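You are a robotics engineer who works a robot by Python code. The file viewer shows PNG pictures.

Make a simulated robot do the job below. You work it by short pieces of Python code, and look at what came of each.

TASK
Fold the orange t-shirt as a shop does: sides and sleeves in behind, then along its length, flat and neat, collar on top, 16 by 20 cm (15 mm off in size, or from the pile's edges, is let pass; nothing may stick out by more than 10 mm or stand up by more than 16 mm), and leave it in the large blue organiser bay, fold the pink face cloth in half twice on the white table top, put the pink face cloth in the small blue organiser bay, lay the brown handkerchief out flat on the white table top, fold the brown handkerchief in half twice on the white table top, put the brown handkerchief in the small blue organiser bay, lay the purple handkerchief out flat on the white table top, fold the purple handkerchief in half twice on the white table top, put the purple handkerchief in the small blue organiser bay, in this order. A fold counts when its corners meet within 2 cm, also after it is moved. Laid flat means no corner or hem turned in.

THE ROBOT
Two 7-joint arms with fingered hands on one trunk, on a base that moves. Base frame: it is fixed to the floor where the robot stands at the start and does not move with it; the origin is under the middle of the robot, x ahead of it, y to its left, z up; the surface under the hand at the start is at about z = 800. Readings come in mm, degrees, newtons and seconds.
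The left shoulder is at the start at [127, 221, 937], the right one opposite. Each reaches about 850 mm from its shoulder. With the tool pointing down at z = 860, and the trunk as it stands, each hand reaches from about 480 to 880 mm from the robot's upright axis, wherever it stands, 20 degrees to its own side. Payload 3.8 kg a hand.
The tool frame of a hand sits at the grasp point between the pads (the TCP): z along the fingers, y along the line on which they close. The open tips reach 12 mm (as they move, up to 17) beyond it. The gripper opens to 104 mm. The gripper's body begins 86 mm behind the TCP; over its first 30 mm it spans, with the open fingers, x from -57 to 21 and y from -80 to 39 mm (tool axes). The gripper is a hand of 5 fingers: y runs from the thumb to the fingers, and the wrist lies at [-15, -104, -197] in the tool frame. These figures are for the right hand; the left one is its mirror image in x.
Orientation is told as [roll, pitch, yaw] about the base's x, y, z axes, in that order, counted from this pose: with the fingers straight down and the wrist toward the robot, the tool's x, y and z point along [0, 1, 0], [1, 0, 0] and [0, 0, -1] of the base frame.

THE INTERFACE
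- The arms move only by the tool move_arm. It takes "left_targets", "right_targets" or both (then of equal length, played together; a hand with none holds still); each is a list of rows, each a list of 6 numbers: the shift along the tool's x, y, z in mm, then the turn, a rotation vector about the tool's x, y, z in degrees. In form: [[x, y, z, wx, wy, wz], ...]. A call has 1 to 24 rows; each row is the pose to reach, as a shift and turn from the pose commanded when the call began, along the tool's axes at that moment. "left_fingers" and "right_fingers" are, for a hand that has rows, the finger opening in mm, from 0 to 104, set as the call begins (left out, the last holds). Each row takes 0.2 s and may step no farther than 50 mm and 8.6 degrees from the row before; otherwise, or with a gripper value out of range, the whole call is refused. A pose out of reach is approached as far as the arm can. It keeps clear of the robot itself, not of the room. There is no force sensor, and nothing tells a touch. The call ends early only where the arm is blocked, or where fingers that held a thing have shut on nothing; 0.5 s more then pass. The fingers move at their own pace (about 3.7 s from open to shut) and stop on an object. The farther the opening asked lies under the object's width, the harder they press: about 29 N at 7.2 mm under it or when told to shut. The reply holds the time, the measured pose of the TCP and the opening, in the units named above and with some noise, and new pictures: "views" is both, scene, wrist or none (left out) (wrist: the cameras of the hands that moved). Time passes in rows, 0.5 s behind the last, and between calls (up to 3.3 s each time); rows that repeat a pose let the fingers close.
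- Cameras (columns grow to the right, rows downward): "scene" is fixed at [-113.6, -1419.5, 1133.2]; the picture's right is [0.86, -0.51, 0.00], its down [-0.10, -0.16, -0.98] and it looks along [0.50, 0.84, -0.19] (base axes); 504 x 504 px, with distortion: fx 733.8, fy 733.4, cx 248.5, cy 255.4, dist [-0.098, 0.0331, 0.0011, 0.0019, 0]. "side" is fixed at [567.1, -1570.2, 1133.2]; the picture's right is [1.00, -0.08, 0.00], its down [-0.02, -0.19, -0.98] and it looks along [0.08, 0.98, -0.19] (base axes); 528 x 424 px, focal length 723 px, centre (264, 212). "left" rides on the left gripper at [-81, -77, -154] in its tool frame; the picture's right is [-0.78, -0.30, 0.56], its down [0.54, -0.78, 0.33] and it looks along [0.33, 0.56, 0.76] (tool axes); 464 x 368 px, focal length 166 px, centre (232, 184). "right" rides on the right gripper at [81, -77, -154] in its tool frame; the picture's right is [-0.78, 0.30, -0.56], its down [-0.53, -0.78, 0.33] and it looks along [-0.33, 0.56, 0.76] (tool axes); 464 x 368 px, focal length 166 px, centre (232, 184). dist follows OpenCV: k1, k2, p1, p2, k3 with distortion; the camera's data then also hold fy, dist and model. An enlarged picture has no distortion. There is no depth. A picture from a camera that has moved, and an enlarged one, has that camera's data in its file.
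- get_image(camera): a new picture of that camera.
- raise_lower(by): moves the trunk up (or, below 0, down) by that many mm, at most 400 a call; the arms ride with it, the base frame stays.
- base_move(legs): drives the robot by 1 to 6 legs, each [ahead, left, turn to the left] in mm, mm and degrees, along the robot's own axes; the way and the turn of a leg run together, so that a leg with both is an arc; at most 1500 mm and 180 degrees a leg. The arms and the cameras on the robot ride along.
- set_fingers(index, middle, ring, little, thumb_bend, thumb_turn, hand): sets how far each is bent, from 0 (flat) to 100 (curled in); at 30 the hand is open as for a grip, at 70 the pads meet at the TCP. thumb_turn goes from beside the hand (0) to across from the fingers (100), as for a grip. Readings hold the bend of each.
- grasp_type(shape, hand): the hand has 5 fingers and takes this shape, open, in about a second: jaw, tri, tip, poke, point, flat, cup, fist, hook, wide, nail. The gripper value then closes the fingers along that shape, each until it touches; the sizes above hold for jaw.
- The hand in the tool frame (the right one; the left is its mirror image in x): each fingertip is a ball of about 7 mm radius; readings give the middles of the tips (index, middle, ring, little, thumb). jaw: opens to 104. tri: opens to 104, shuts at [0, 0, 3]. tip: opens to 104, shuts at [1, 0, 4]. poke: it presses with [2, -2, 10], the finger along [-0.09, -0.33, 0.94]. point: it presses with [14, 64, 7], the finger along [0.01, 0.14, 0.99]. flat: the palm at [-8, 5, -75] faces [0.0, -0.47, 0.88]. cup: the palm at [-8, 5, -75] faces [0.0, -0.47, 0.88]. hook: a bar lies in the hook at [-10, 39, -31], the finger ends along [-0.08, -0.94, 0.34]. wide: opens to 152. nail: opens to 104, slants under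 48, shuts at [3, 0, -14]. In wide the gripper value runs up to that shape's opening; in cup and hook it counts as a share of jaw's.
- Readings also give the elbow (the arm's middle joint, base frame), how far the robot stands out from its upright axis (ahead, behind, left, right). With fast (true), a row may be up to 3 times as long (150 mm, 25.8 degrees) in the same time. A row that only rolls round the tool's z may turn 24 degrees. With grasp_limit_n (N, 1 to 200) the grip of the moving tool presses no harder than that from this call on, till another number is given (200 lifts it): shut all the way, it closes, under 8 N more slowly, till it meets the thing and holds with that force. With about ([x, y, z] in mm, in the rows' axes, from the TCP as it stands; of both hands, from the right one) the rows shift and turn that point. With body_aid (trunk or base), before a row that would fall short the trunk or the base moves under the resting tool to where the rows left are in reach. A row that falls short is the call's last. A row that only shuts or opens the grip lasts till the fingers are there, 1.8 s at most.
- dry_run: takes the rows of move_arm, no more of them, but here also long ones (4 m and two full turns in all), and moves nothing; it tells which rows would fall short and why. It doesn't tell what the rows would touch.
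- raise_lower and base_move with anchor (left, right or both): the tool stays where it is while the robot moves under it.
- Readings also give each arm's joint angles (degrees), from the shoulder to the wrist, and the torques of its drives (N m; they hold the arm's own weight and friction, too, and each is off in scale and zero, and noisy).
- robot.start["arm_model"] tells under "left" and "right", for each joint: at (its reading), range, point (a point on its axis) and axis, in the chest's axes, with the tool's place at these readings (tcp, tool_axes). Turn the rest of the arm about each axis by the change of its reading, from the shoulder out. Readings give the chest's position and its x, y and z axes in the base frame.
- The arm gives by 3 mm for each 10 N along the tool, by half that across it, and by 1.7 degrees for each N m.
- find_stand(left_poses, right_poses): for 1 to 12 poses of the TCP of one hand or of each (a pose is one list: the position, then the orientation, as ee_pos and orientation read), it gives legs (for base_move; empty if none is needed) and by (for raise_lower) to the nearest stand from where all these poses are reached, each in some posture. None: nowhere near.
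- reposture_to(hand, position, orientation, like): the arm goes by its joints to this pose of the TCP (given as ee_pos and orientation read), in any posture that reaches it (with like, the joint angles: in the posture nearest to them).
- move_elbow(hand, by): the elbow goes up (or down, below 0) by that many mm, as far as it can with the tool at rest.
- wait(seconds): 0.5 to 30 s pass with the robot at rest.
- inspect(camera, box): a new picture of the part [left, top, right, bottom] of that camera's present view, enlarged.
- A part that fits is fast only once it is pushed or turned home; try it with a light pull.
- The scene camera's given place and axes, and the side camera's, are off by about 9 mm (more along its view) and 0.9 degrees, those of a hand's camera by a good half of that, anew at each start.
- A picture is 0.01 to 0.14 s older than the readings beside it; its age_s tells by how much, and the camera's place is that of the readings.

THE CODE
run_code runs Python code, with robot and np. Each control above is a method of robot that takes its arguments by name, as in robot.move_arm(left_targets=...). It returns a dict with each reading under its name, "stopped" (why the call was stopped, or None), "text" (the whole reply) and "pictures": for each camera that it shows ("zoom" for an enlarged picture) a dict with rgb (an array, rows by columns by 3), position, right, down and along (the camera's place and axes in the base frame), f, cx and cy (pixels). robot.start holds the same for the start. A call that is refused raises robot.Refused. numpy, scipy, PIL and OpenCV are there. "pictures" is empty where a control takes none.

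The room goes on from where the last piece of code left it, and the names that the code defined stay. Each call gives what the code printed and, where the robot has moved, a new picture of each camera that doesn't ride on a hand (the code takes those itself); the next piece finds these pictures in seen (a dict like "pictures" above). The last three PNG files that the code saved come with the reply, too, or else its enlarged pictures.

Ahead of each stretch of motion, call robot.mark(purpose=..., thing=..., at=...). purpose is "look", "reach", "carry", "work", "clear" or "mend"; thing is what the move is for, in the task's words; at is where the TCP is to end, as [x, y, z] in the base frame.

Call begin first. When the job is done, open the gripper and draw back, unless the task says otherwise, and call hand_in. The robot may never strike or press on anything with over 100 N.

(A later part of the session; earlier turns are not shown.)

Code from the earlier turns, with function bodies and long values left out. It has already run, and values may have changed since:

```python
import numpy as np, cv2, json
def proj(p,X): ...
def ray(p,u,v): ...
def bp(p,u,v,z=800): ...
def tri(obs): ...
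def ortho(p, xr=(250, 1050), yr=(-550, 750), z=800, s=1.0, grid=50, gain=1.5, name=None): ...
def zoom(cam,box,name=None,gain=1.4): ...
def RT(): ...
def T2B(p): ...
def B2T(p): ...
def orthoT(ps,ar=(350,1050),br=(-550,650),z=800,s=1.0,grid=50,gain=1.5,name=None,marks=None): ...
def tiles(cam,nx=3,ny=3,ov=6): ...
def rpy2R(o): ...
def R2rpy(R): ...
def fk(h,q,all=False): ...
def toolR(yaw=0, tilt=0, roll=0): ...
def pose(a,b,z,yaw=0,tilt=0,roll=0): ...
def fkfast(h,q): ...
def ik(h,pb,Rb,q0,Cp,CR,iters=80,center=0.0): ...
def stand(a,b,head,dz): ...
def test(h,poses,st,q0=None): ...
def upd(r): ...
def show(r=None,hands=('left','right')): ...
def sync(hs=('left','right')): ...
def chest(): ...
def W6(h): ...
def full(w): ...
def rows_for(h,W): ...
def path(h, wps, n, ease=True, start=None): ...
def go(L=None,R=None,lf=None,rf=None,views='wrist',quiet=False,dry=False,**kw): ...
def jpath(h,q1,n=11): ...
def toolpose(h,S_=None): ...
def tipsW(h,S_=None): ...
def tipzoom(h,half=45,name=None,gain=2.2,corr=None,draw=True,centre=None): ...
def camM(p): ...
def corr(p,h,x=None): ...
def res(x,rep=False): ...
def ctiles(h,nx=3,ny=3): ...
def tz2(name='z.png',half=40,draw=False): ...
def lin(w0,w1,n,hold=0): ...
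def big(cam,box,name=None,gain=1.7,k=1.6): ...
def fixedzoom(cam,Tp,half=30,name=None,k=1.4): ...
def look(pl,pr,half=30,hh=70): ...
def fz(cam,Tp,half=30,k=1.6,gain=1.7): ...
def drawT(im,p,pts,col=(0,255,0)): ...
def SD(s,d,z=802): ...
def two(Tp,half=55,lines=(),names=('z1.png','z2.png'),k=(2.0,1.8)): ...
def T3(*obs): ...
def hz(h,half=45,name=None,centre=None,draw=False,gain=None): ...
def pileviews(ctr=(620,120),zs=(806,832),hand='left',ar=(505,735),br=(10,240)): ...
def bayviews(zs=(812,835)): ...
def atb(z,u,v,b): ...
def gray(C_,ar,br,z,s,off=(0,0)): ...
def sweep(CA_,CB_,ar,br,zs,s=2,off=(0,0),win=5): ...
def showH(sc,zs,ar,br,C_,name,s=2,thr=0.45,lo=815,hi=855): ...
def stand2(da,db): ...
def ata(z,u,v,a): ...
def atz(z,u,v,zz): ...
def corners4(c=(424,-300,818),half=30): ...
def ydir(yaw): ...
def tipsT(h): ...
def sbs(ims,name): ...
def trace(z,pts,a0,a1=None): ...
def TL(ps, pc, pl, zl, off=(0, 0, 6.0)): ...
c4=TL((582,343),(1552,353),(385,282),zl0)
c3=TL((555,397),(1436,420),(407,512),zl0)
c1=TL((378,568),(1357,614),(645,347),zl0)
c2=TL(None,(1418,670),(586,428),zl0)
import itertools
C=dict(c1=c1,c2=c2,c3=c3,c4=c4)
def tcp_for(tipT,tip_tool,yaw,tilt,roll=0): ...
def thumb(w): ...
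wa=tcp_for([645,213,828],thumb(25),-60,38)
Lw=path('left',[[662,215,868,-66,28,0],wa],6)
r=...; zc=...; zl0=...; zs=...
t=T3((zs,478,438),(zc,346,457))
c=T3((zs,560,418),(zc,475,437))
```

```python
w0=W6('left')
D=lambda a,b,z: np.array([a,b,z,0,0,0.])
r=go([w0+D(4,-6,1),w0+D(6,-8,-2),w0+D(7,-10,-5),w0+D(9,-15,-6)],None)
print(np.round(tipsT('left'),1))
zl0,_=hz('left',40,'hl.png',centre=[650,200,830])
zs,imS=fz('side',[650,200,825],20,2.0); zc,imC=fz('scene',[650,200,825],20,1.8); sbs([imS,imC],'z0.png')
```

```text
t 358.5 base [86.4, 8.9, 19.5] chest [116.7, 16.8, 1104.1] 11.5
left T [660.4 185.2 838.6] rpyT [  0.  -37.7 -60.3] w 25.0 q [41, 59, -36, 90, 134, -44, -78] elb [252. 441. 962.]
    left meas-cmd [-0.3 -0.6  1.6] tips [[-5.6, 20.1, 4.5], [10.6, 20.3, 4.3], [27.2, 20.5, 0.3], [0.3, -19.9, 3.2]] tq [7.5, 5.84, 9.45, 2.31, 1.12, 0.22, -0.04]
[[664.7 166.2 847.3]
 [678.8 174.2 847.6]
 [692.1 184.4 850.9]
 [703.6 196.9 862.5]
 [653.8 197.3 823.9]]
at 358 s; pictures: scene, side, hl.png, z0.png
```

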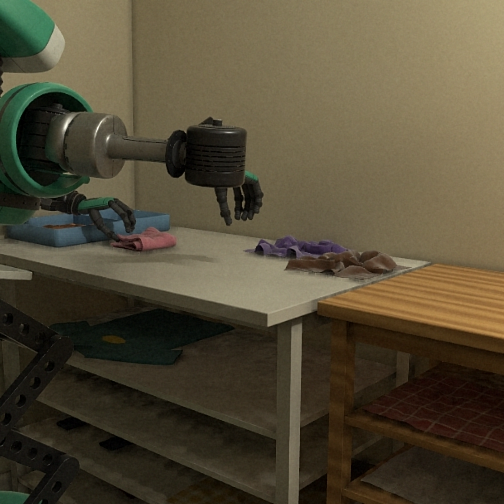

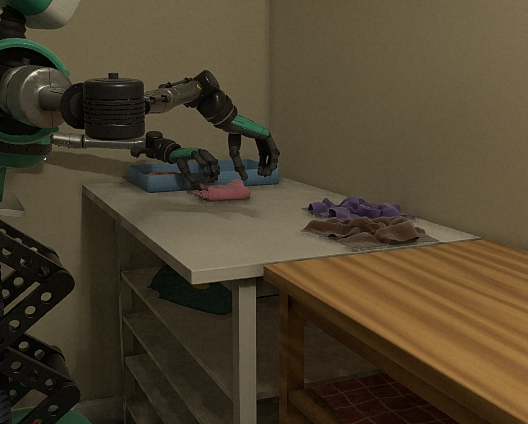

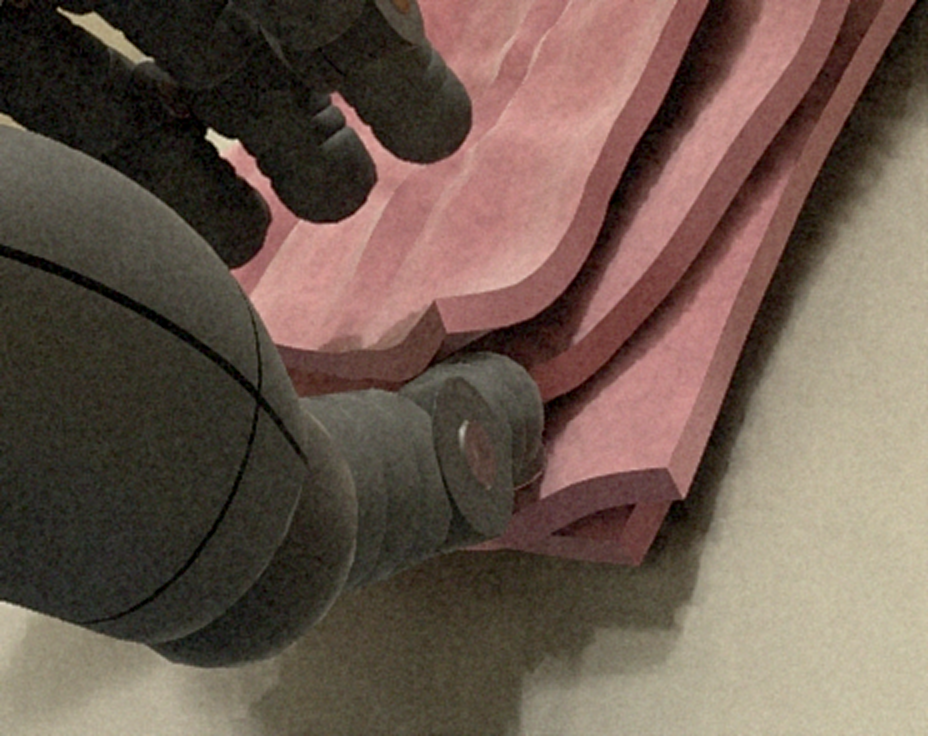

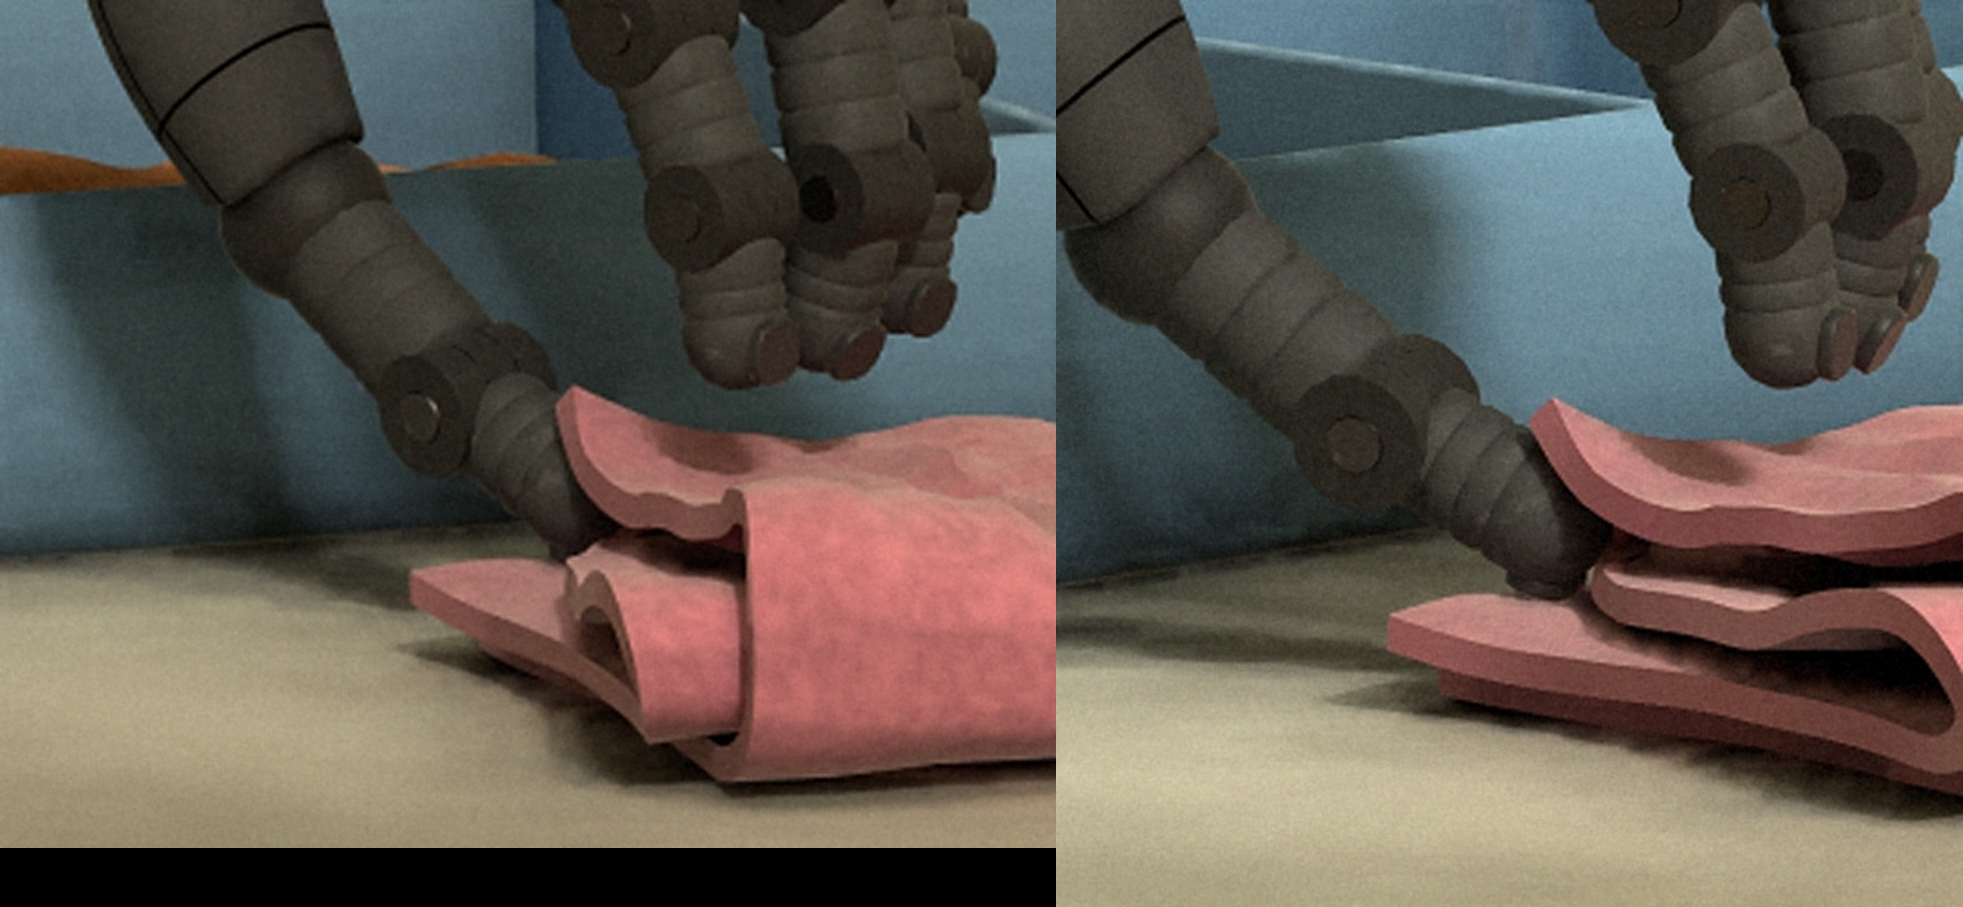

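```python
w0=W6('left')
r=go(lin(w0,w0+D(-4.5,6.5,-4),4,3),None,lf=0)
print(np.round(tipsT('left'),1))
zl0,_=hz('left',40,'hl.png',centre=[650,200,830])
zs,imS=fz('side',[650,200,825],20,2.0); zc,imC=fz('scene',[650,200,825],20,1.8); sbs([imS,imC],'z0.png')
```

```text
t 360.2 base [86.4, 8.9, 19.5] chest [116.7, 16.8, 1104.1] 11.5
left T [655.3 192.1 834. ] rpyT [  0.1 -37.7 -60.3] w 0.0 q [39, 59, -35, 90, 135, -45, -80] elb [247. 443. 962.]
    left meas-cmd [-0.8 -0.2  1. ] tips [[-4.8, 4.9, 4.6], [10.1, 4.7, 5.9], [27.1, 0.3, 0.2], [0.2, -4.9, 3.6]] tq [7.49, 5.88, 9.28, 2.37, 1.08, 0.12, 0.01]
[[654.5 183.9 833.4]
 [667.8 190.8 832.2]
 [679.1 205.2 834.1]
 [690.1 218.3 844.7]
 [654.7 193.7 828.2]]
at 361 s; pictures: scene, side, hl.png, z0.png
```

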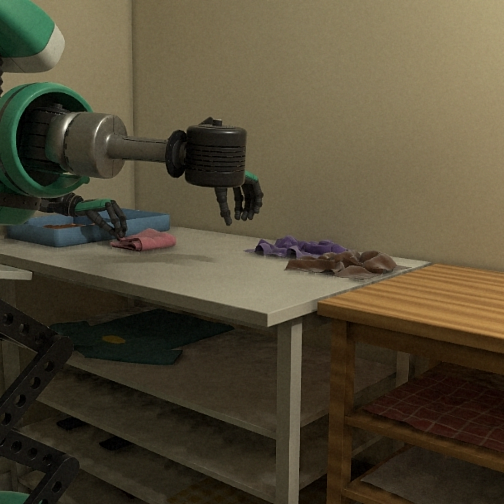

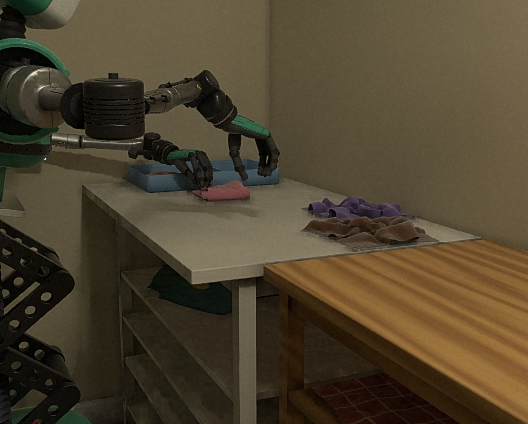

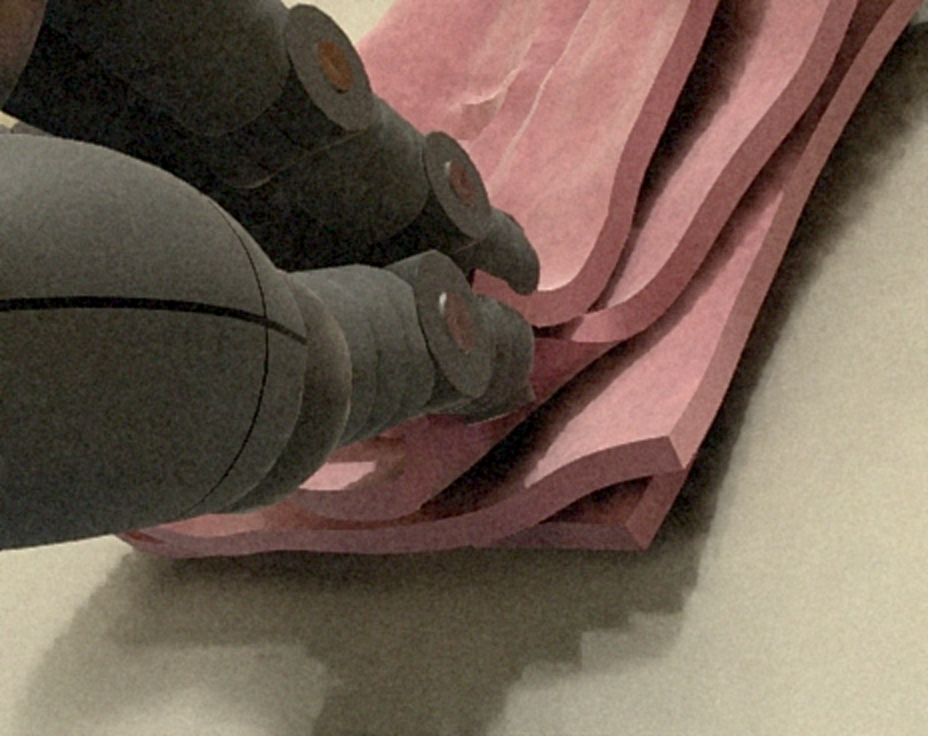

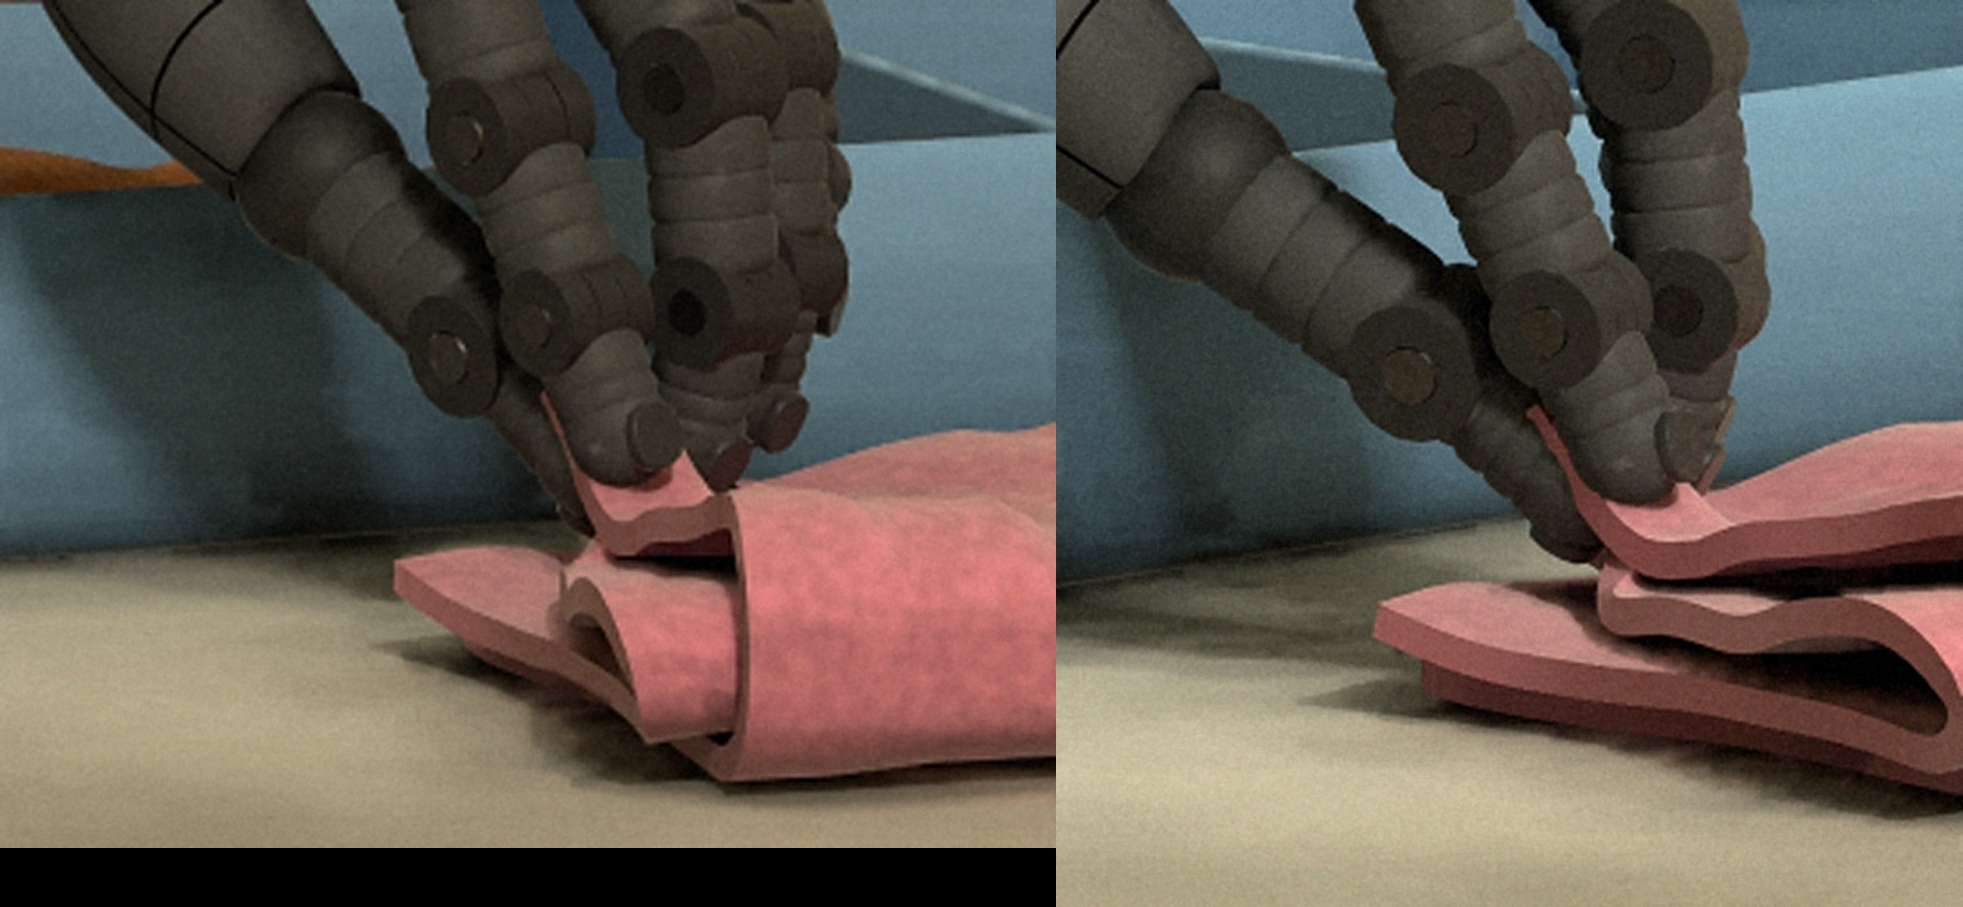

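```python
w0=W6('left')
r=go([w0+D(0,1,7),w0+D(-1,3,15),w0+D(-2,7,22),w0+D(-3,11,25),w0+D(-3,13,25)],None)
print(np.round(tipsT('left'),1))
zl0,_=hz('left',50,'hl.png',centre=[655,200,830])
zs,imS=fz('side',[650,180,825],24,2.0); zc,imC=fz('scene',[650,180,825],24,1.8); sbs([imS,imC],'z0.png')
```

```text
t 365.8 base [86.4, 8.9, 19.5] chest [116.7, 16.9, 1103.9] 11.5
left T [652.4 205.6 859.6] rpyT [  0.1 -37.7 -60.3] w 0.0 q [40, 63, -35, 92, 137, -45, -78] elb [242. 453. 979.]
    left meas-cmd [-0.8  0.3  1.6] tips [[-5.9, 5.7, 4.5], [10.6, 1.1, 3.8], [26.6, -0.9, -0.2], [-1.1, -2.7, 3.9]] tq [7.72, 6.65, 9.29, 2.32, 1.32, 0.22, -0.01]
[[650.9 196.4 859.5]
 [663.2 208.1 857.3]
 [675.1 219.5 859.2]
 [687.2 231.8 870.3]
 [651.6 204.8 854.9]]
at 366 s; pictures: scene, side, hl.png, z0.png
```

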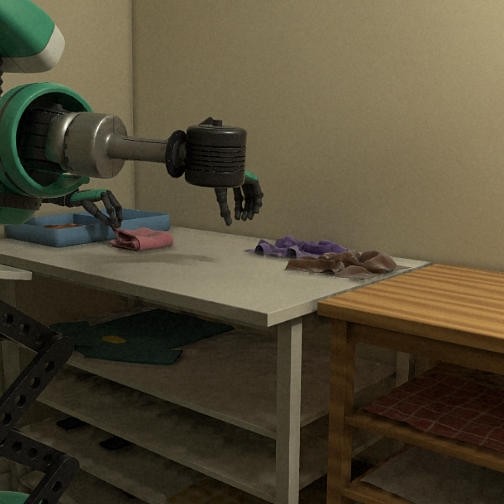

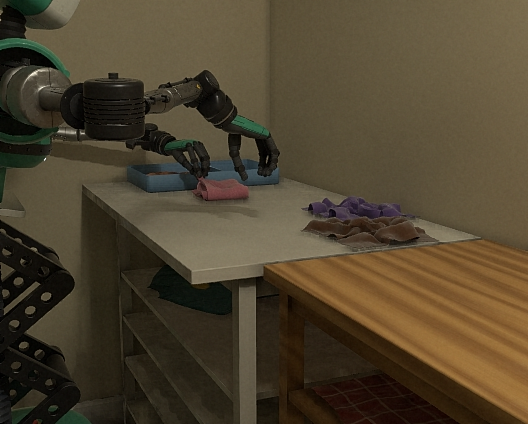

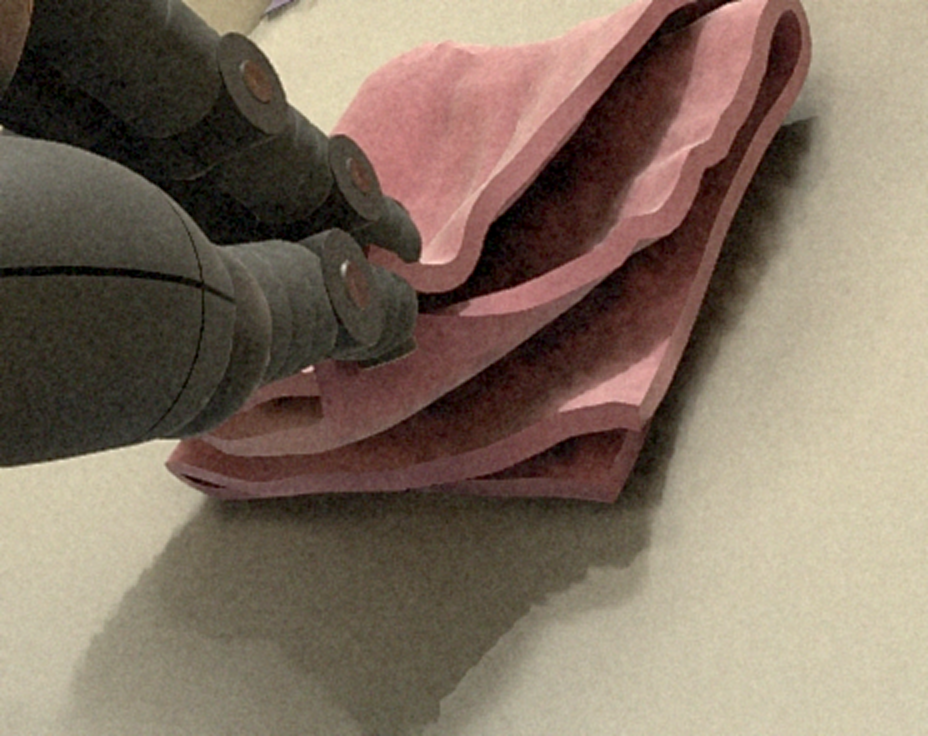

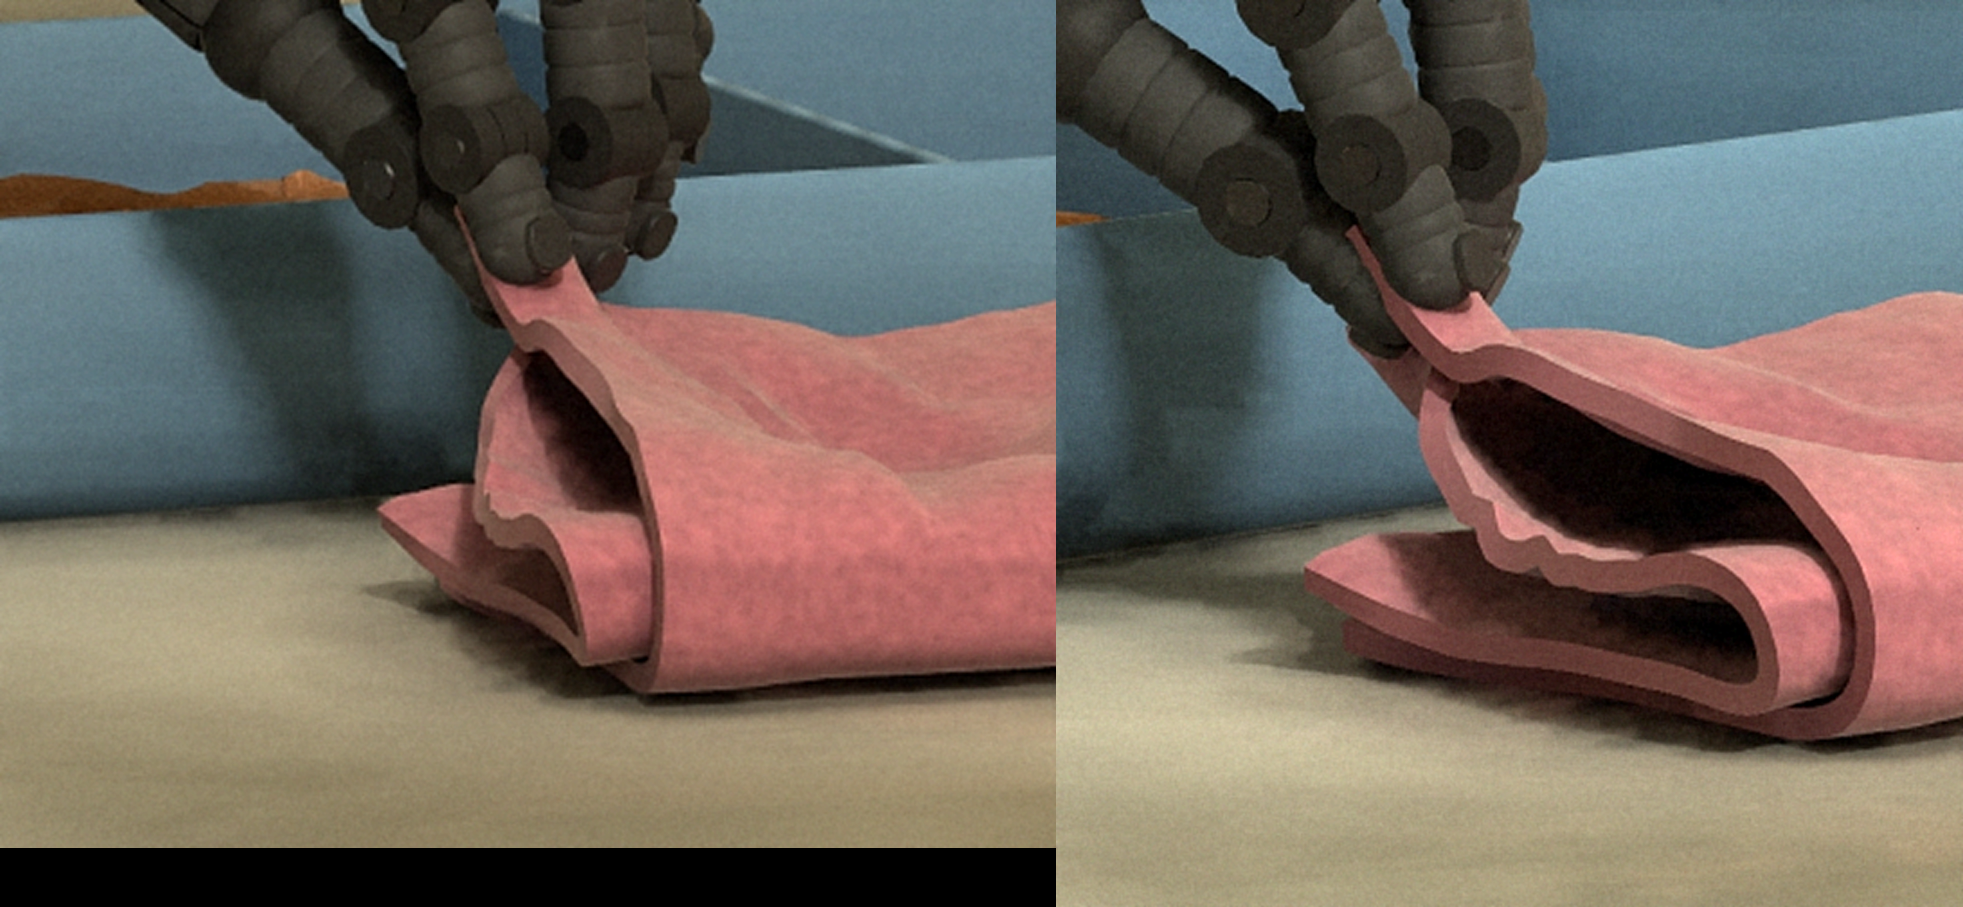

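```python
print('C1');c1=TL((382,513),(1306,578),(642,415),zl0,off=(0,0,6))
print('C1 fixed');TL((382,513),(1306,578),None,zl0)
print('C2');c2=TL(None,(1343,640),(618,490),zl0)
print('C4');TL((458,208),(1352,230),None,zl0)
print('outer apex');TL((658,560),(1866,660),None,zl0)
print('inner apex');TL((584,610),(1770,650),None,zl0)
def atz(z,u,v,zz):
    o=B2T(z['position']); d=B2T(ray(z,u,v)); return np.round(o+d*(zz-o[2])/d[2],1)
print(atz(zl0,642/2,415/2,814),atz(zl0,618/2,490/2,806.5),atz(zl0,168/2,465/2,816),atz(zl0,215/2,495/2,806))
zs2,zc2=two([700,150,825],36)
```

```text
C1
[628.4 198.3 811.2] [array([-8.3,  2.6]), array([ 8.8, -3.3]), array([-1.1,  0.9])]
C1 fixed
[631.5 203.9 810.2] [array([-0.6,  2.6]), array([ 0.9, -3.3])]
C2
[637.7 203.6 800.4] [array([ 2.6, -2.2]), array([1. , 0.9])]
C4
[647.4 211.3 856.7] [array([-0.6,  0.1]), array([ 1. , -0.5])]
outer apex
[637.9  92.9 815. ] [array([-1.7, 30.7]), array([ -0.1, -34. ])]
inner apex
[630.1 103.4 811.3] [array([-0.5, -1.8]), array([1.1, 1.5])]
[631.4 195.3 814. ] [638.1 203.3 806.5] [760.1 204.5 816. ] [752.1 205.  806. ]
at 366 s; pictures: z1.png, z2.png
```

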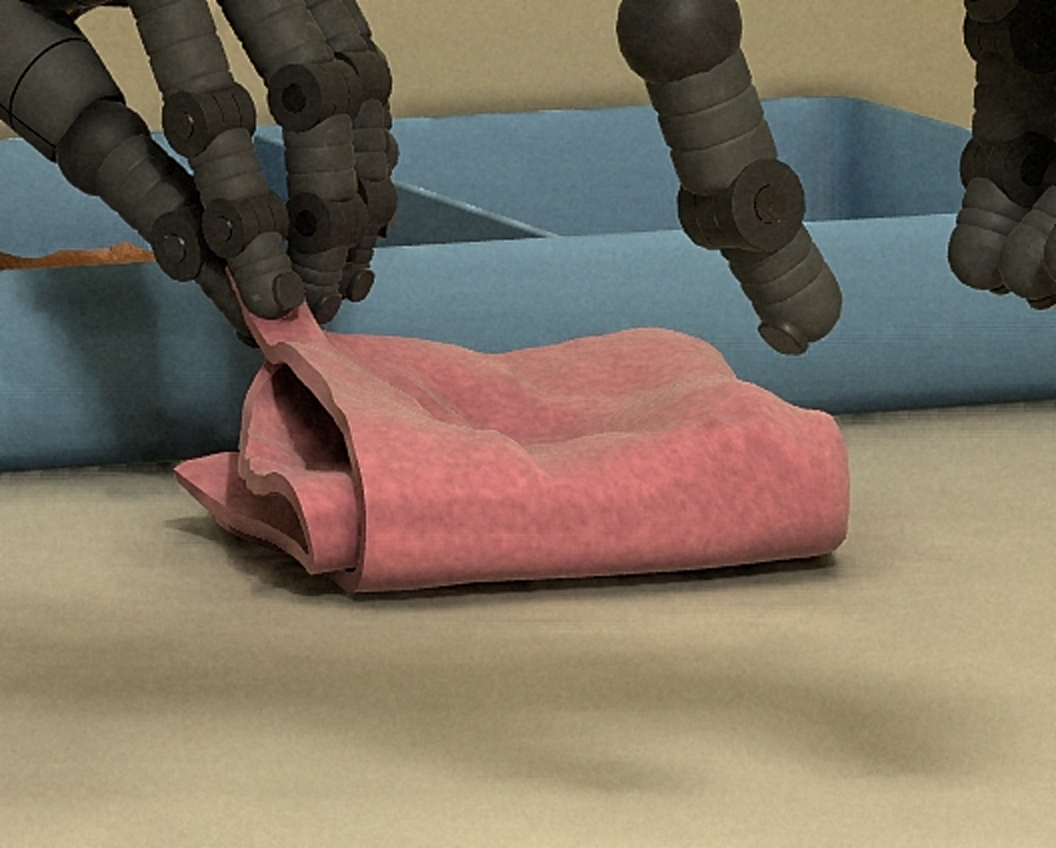

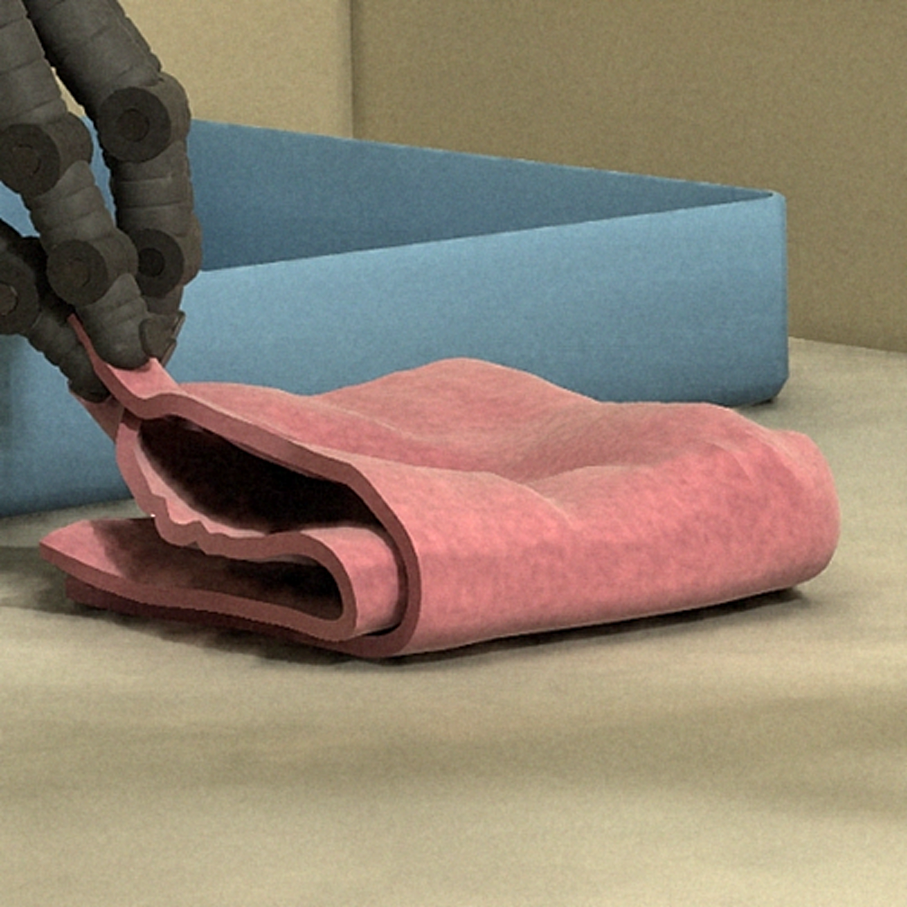

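```python
robot.mark(purpose='mend',thing='pink face cloth',at=list(map(float,T2B([640,192,838]))))
Lw=path('left',[[649,185,880,-62,33,0],[644,152,900,-64,25,0]],5)
r=go(Lw,None)
zl0,_=hz('left',70,'hl.png',centre=[680,170,830])
zs,zc=two([670,140,840],36)
```

```text
t 367.3 base [86.4, 8.9, 19.6] chest [116.9, 16.8, 1103.9] 11.5
left T [642.8 151.1 900.8] rpyT [ -0.1 -25.  -63.9] w 0.0 q [59, 62, -46, 100, 115, -49, -50] elb [ 277.  449. 1006.]
    left meas-cmd [-1.2 -0.9  0.8] tips [[-7.5, 6.8, 4.8], [10.6, 1.1, 3.8], [26.6, -0.9, -0.2], [-2.3, -3.4, 4.5]] tq [7.89, 4.39, 10.2, 1.64, 1.04, 0.55, -0.04]
at 367 s; pictures: scene, side, hl.png, z1.png, z2.png
```

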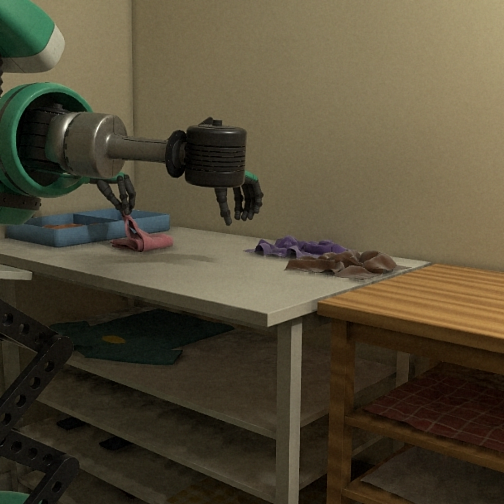

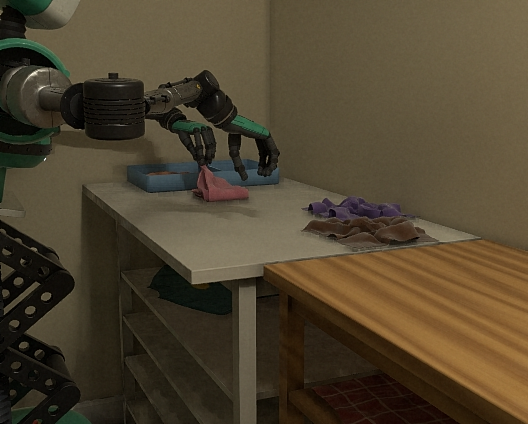

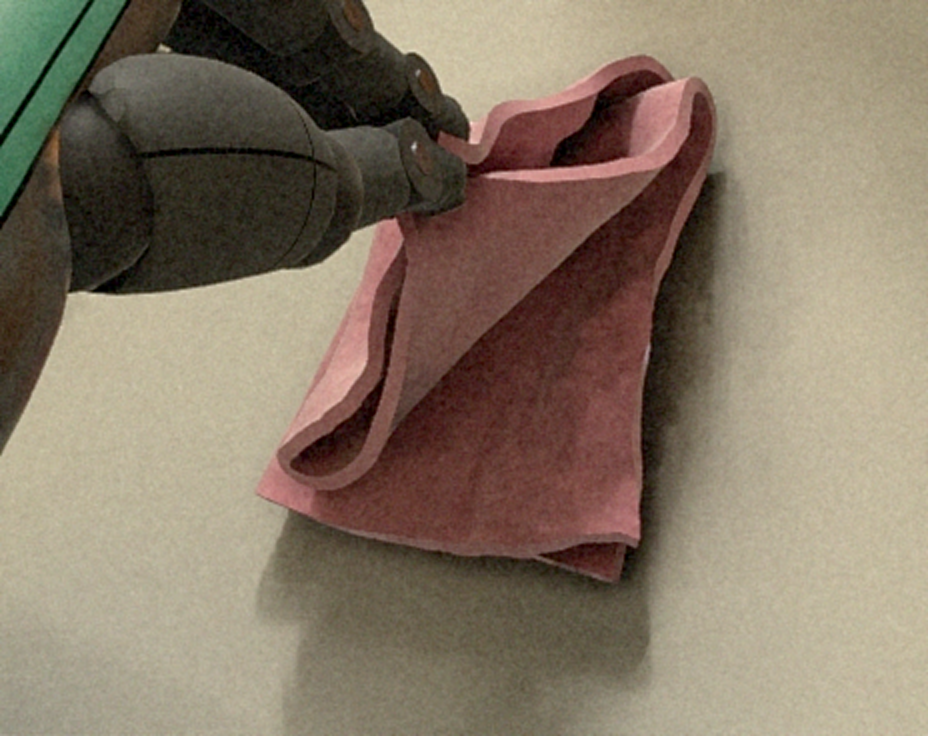

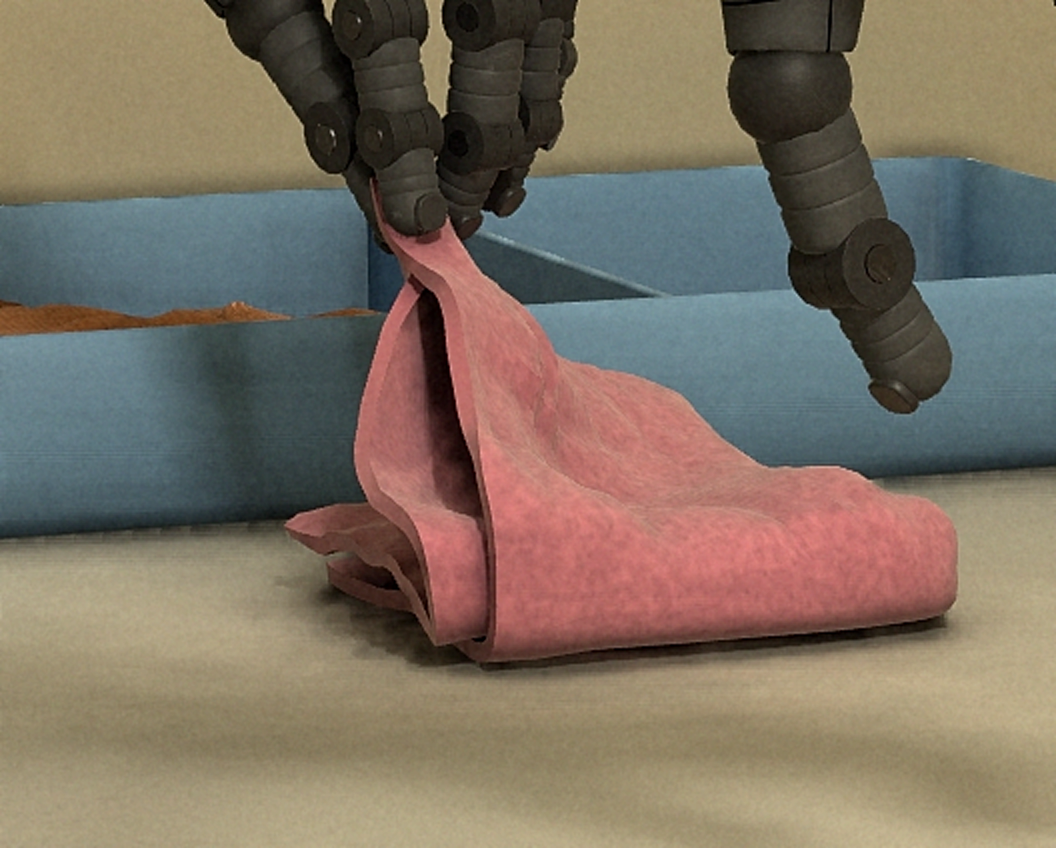

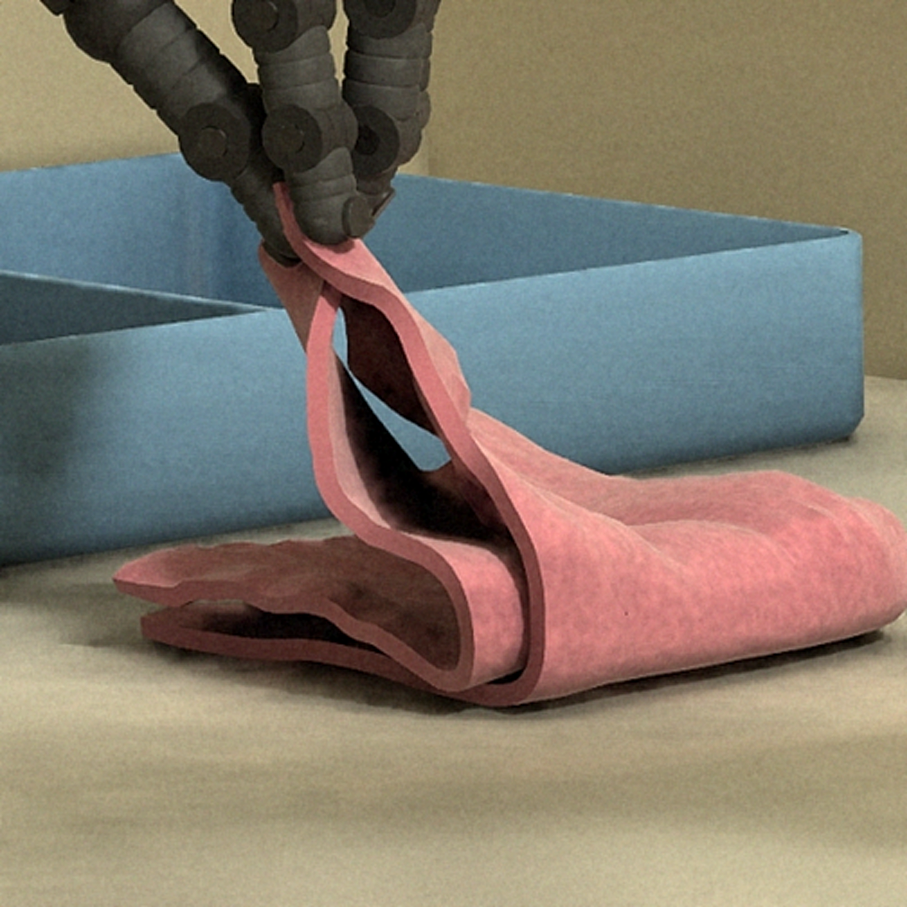

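```python
print('outer');T3((zs,493,600),(zc,537,640))
print('inner');T3((zs,433,595),(zc,466,635))
print('C1');T3((zs,287,528),(zc,115,581)); print(atz(zl0,640/2,540/2,818))
print('C2');T3((zs,329,572),(zc,142,626)); print(atz(zl0,616/2,576/2,807))
print('far apex');T3((zs,957,565),(zc,915,570))
```

```text
outer
[637.3  77.9 813. ] [array([-0.4,  1.6]), array([ 0.6, -2. ])]
inner
[626.5  87.  813.9] [array([-0.4, -0.4]), array([0.7, 0.1])]
C1
[630.5 203.1 811.3] [array([-0.4,  0.1]), array([ 0.7, -0.4])]
[628.7 197.  818. ]
C2
[642.9 210.1 799.1] [array([-0.4, -0.7]), array([0.7, 0.5])]
[640.2 202.8 807. ]
far apex
[753.   89.6 811.2] [array([-0.4,  0.4]), array([ 0.7, -0.7])]
at 367 s; pictures: none, as the robot has not moved
```

```python
Lw=path('left',[[642,173,880,-62,31,0],[640,187,857,-61,36,0],[639,192,841,-60,39,0]],6)
r=go(Lw,None)
zl0,_=hz('left',60,'hl.png',centre=[660,185,825])
zs,zc=two([665,150,825],30)
print(np.round(tipsT('left'),1))
```

```text
t 369.2 base [86.4, 8.9, 19.5] chest [116.4, 16.7, 1104.5] 11.5
left T [638.7 192.3 841.9] rpyT [  0.1 -38.8 -60. ] w 0.0 q [35, 63, -34, 94, 140, -42, -82] elb [231. 453. 973.]
    left meas-cmd [-0.3  0.3  0.9] tips [[-6.4, 8.5, 5.7], [11.2, -0.6, 2.9], [26.6, -0.9, -0.2], [-1.8, -0.9, 2.1]] tq [7.26, 6.31, 9.03, 2.22, 0.89, 0.14, 0.05]
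[[638.3 180.3 842.8]
 [649.1 196.8 839.3]
 [661.3 206.4 841.5]
 [673.2 218.9 852.5]
 [637.5 190.9 839.7]]
at 369 s; pictures: scene, side, hl.png, z1.png, z2.png
```

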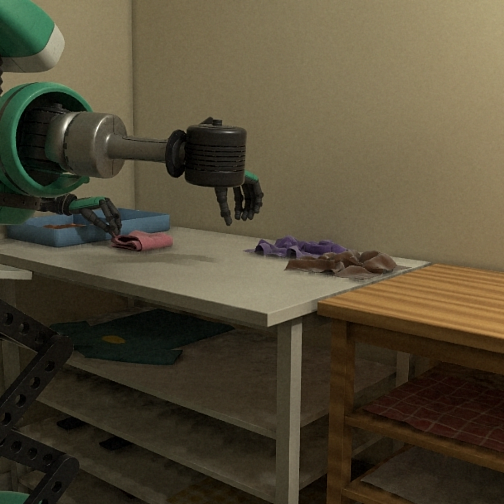

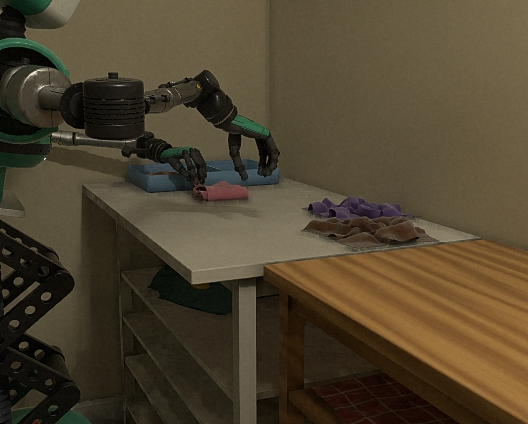

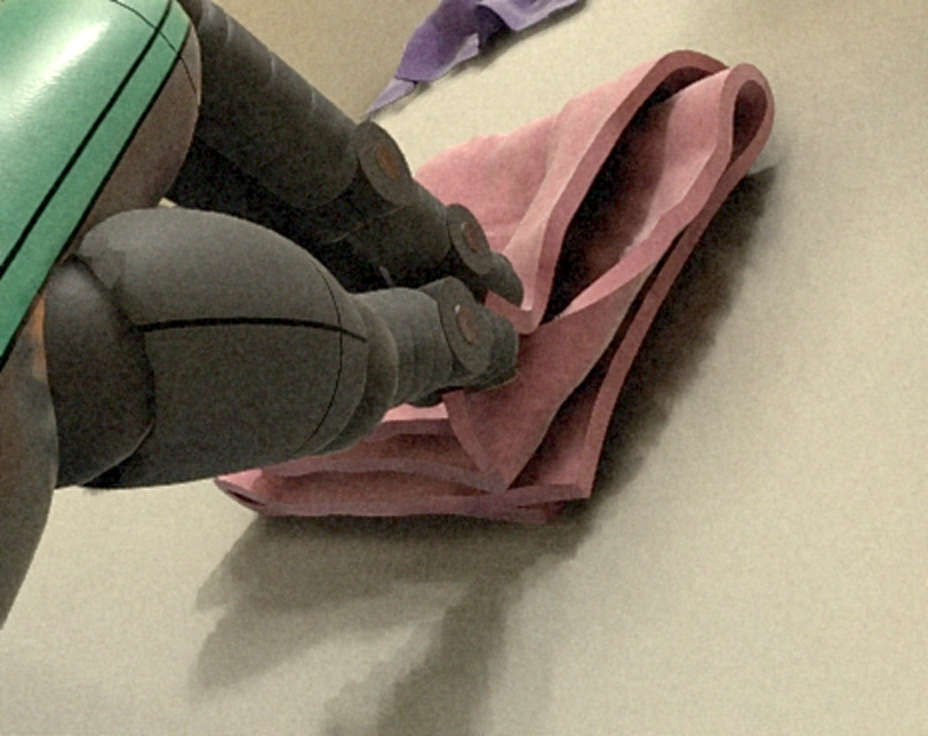

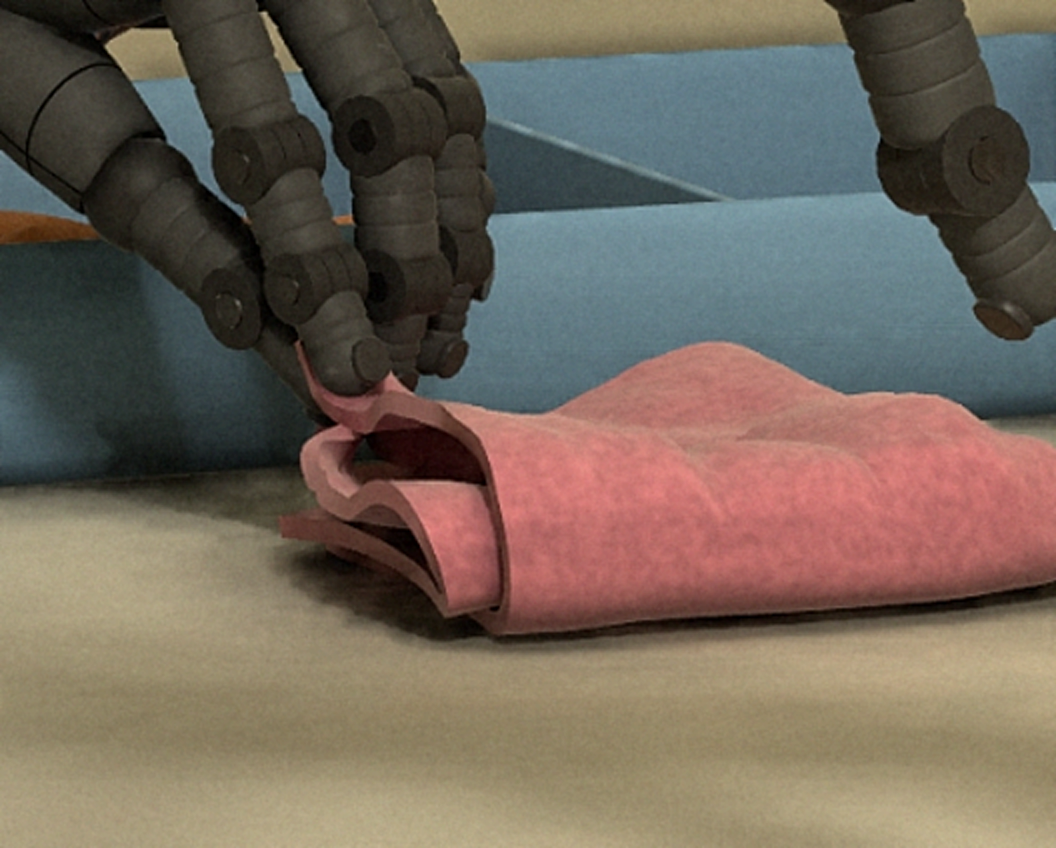

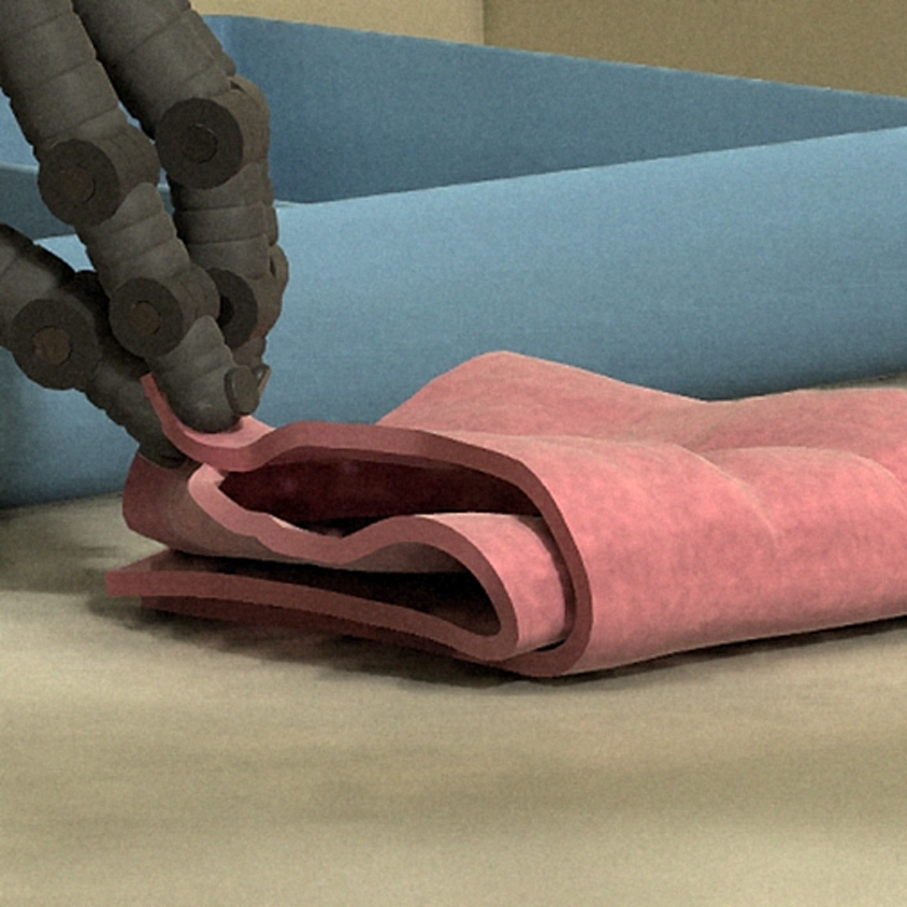

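```python
def TL(ps,pc,pl,zl,off=(-2.5,-6.5,6.5),sc=1056):
    zl2=dict(zl); zl2['position']=np.array(zl['position'])-T2B(np.array(off,float))
    obs=[]
    if ps: obs.append((zs,*ps))
    if pc: obs.append((zc,pc[0]-sc,pc[1]))
    if pl: obs.append((zl2,pl[0]/2,pl[1]/2))
    return T3(*obs)
print('C1');TL((281,527),(107,585),(588,490),zl0,sc=0)
print('C2');TL(None,(141,606),(556,515),zl0,sc=0)
print('ear left end');TL(None,(126,520),(505,487),zl0,sc=0)
print('ear top');TL(None,(138,455),(447,402),zl0,sc=0)
print('near bend');TL((310,462),(197,485),(600,295),zl0,sc=0)
print('C4');TL((298,343),(146,376),None,zl0,sc=0)
print('outer');T3((zs,504,570),(zc,585,600))
print('inner');T3((zs,440,575),(zc,508,615))
```

```text
C1
[632.6 206.2 800.9] [array([-1. ,  0.7]), array([ 0.9, -0.3]), array([-0.5, -0.2])]
C2
[642.5 208.7 796.2] [array([ 3. , -3.7]), array([1.5, 1.5])]
ear left end
[642.3 212.7 810.3] [array([0.2, 1. ]), array([-0.5, -0.4])]
ear top
[643.7 208.5 825.2] [array([  7.3, -15.8]), array([6.1, 5.7])]
near bend
[629.5 176.8 820.4] [array([  0. , -10.1]), array([ 1.1, 10.7]), array([0.1, 0.1])]
C4
[633.2 194.4 839.1] [array([-0.4, -0.5]), array([0.8, 0.3])]
outer
[635.9  83.5 812. ] [array([-0.4, -2.1]), array([0.9, 1.9])]
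inner
[626.4  92.2 810. ] [array([-0.5, -0.1]), array([ 0.8, -0.2])]
at 369 s; pictures: none, as the robot has not moved
```

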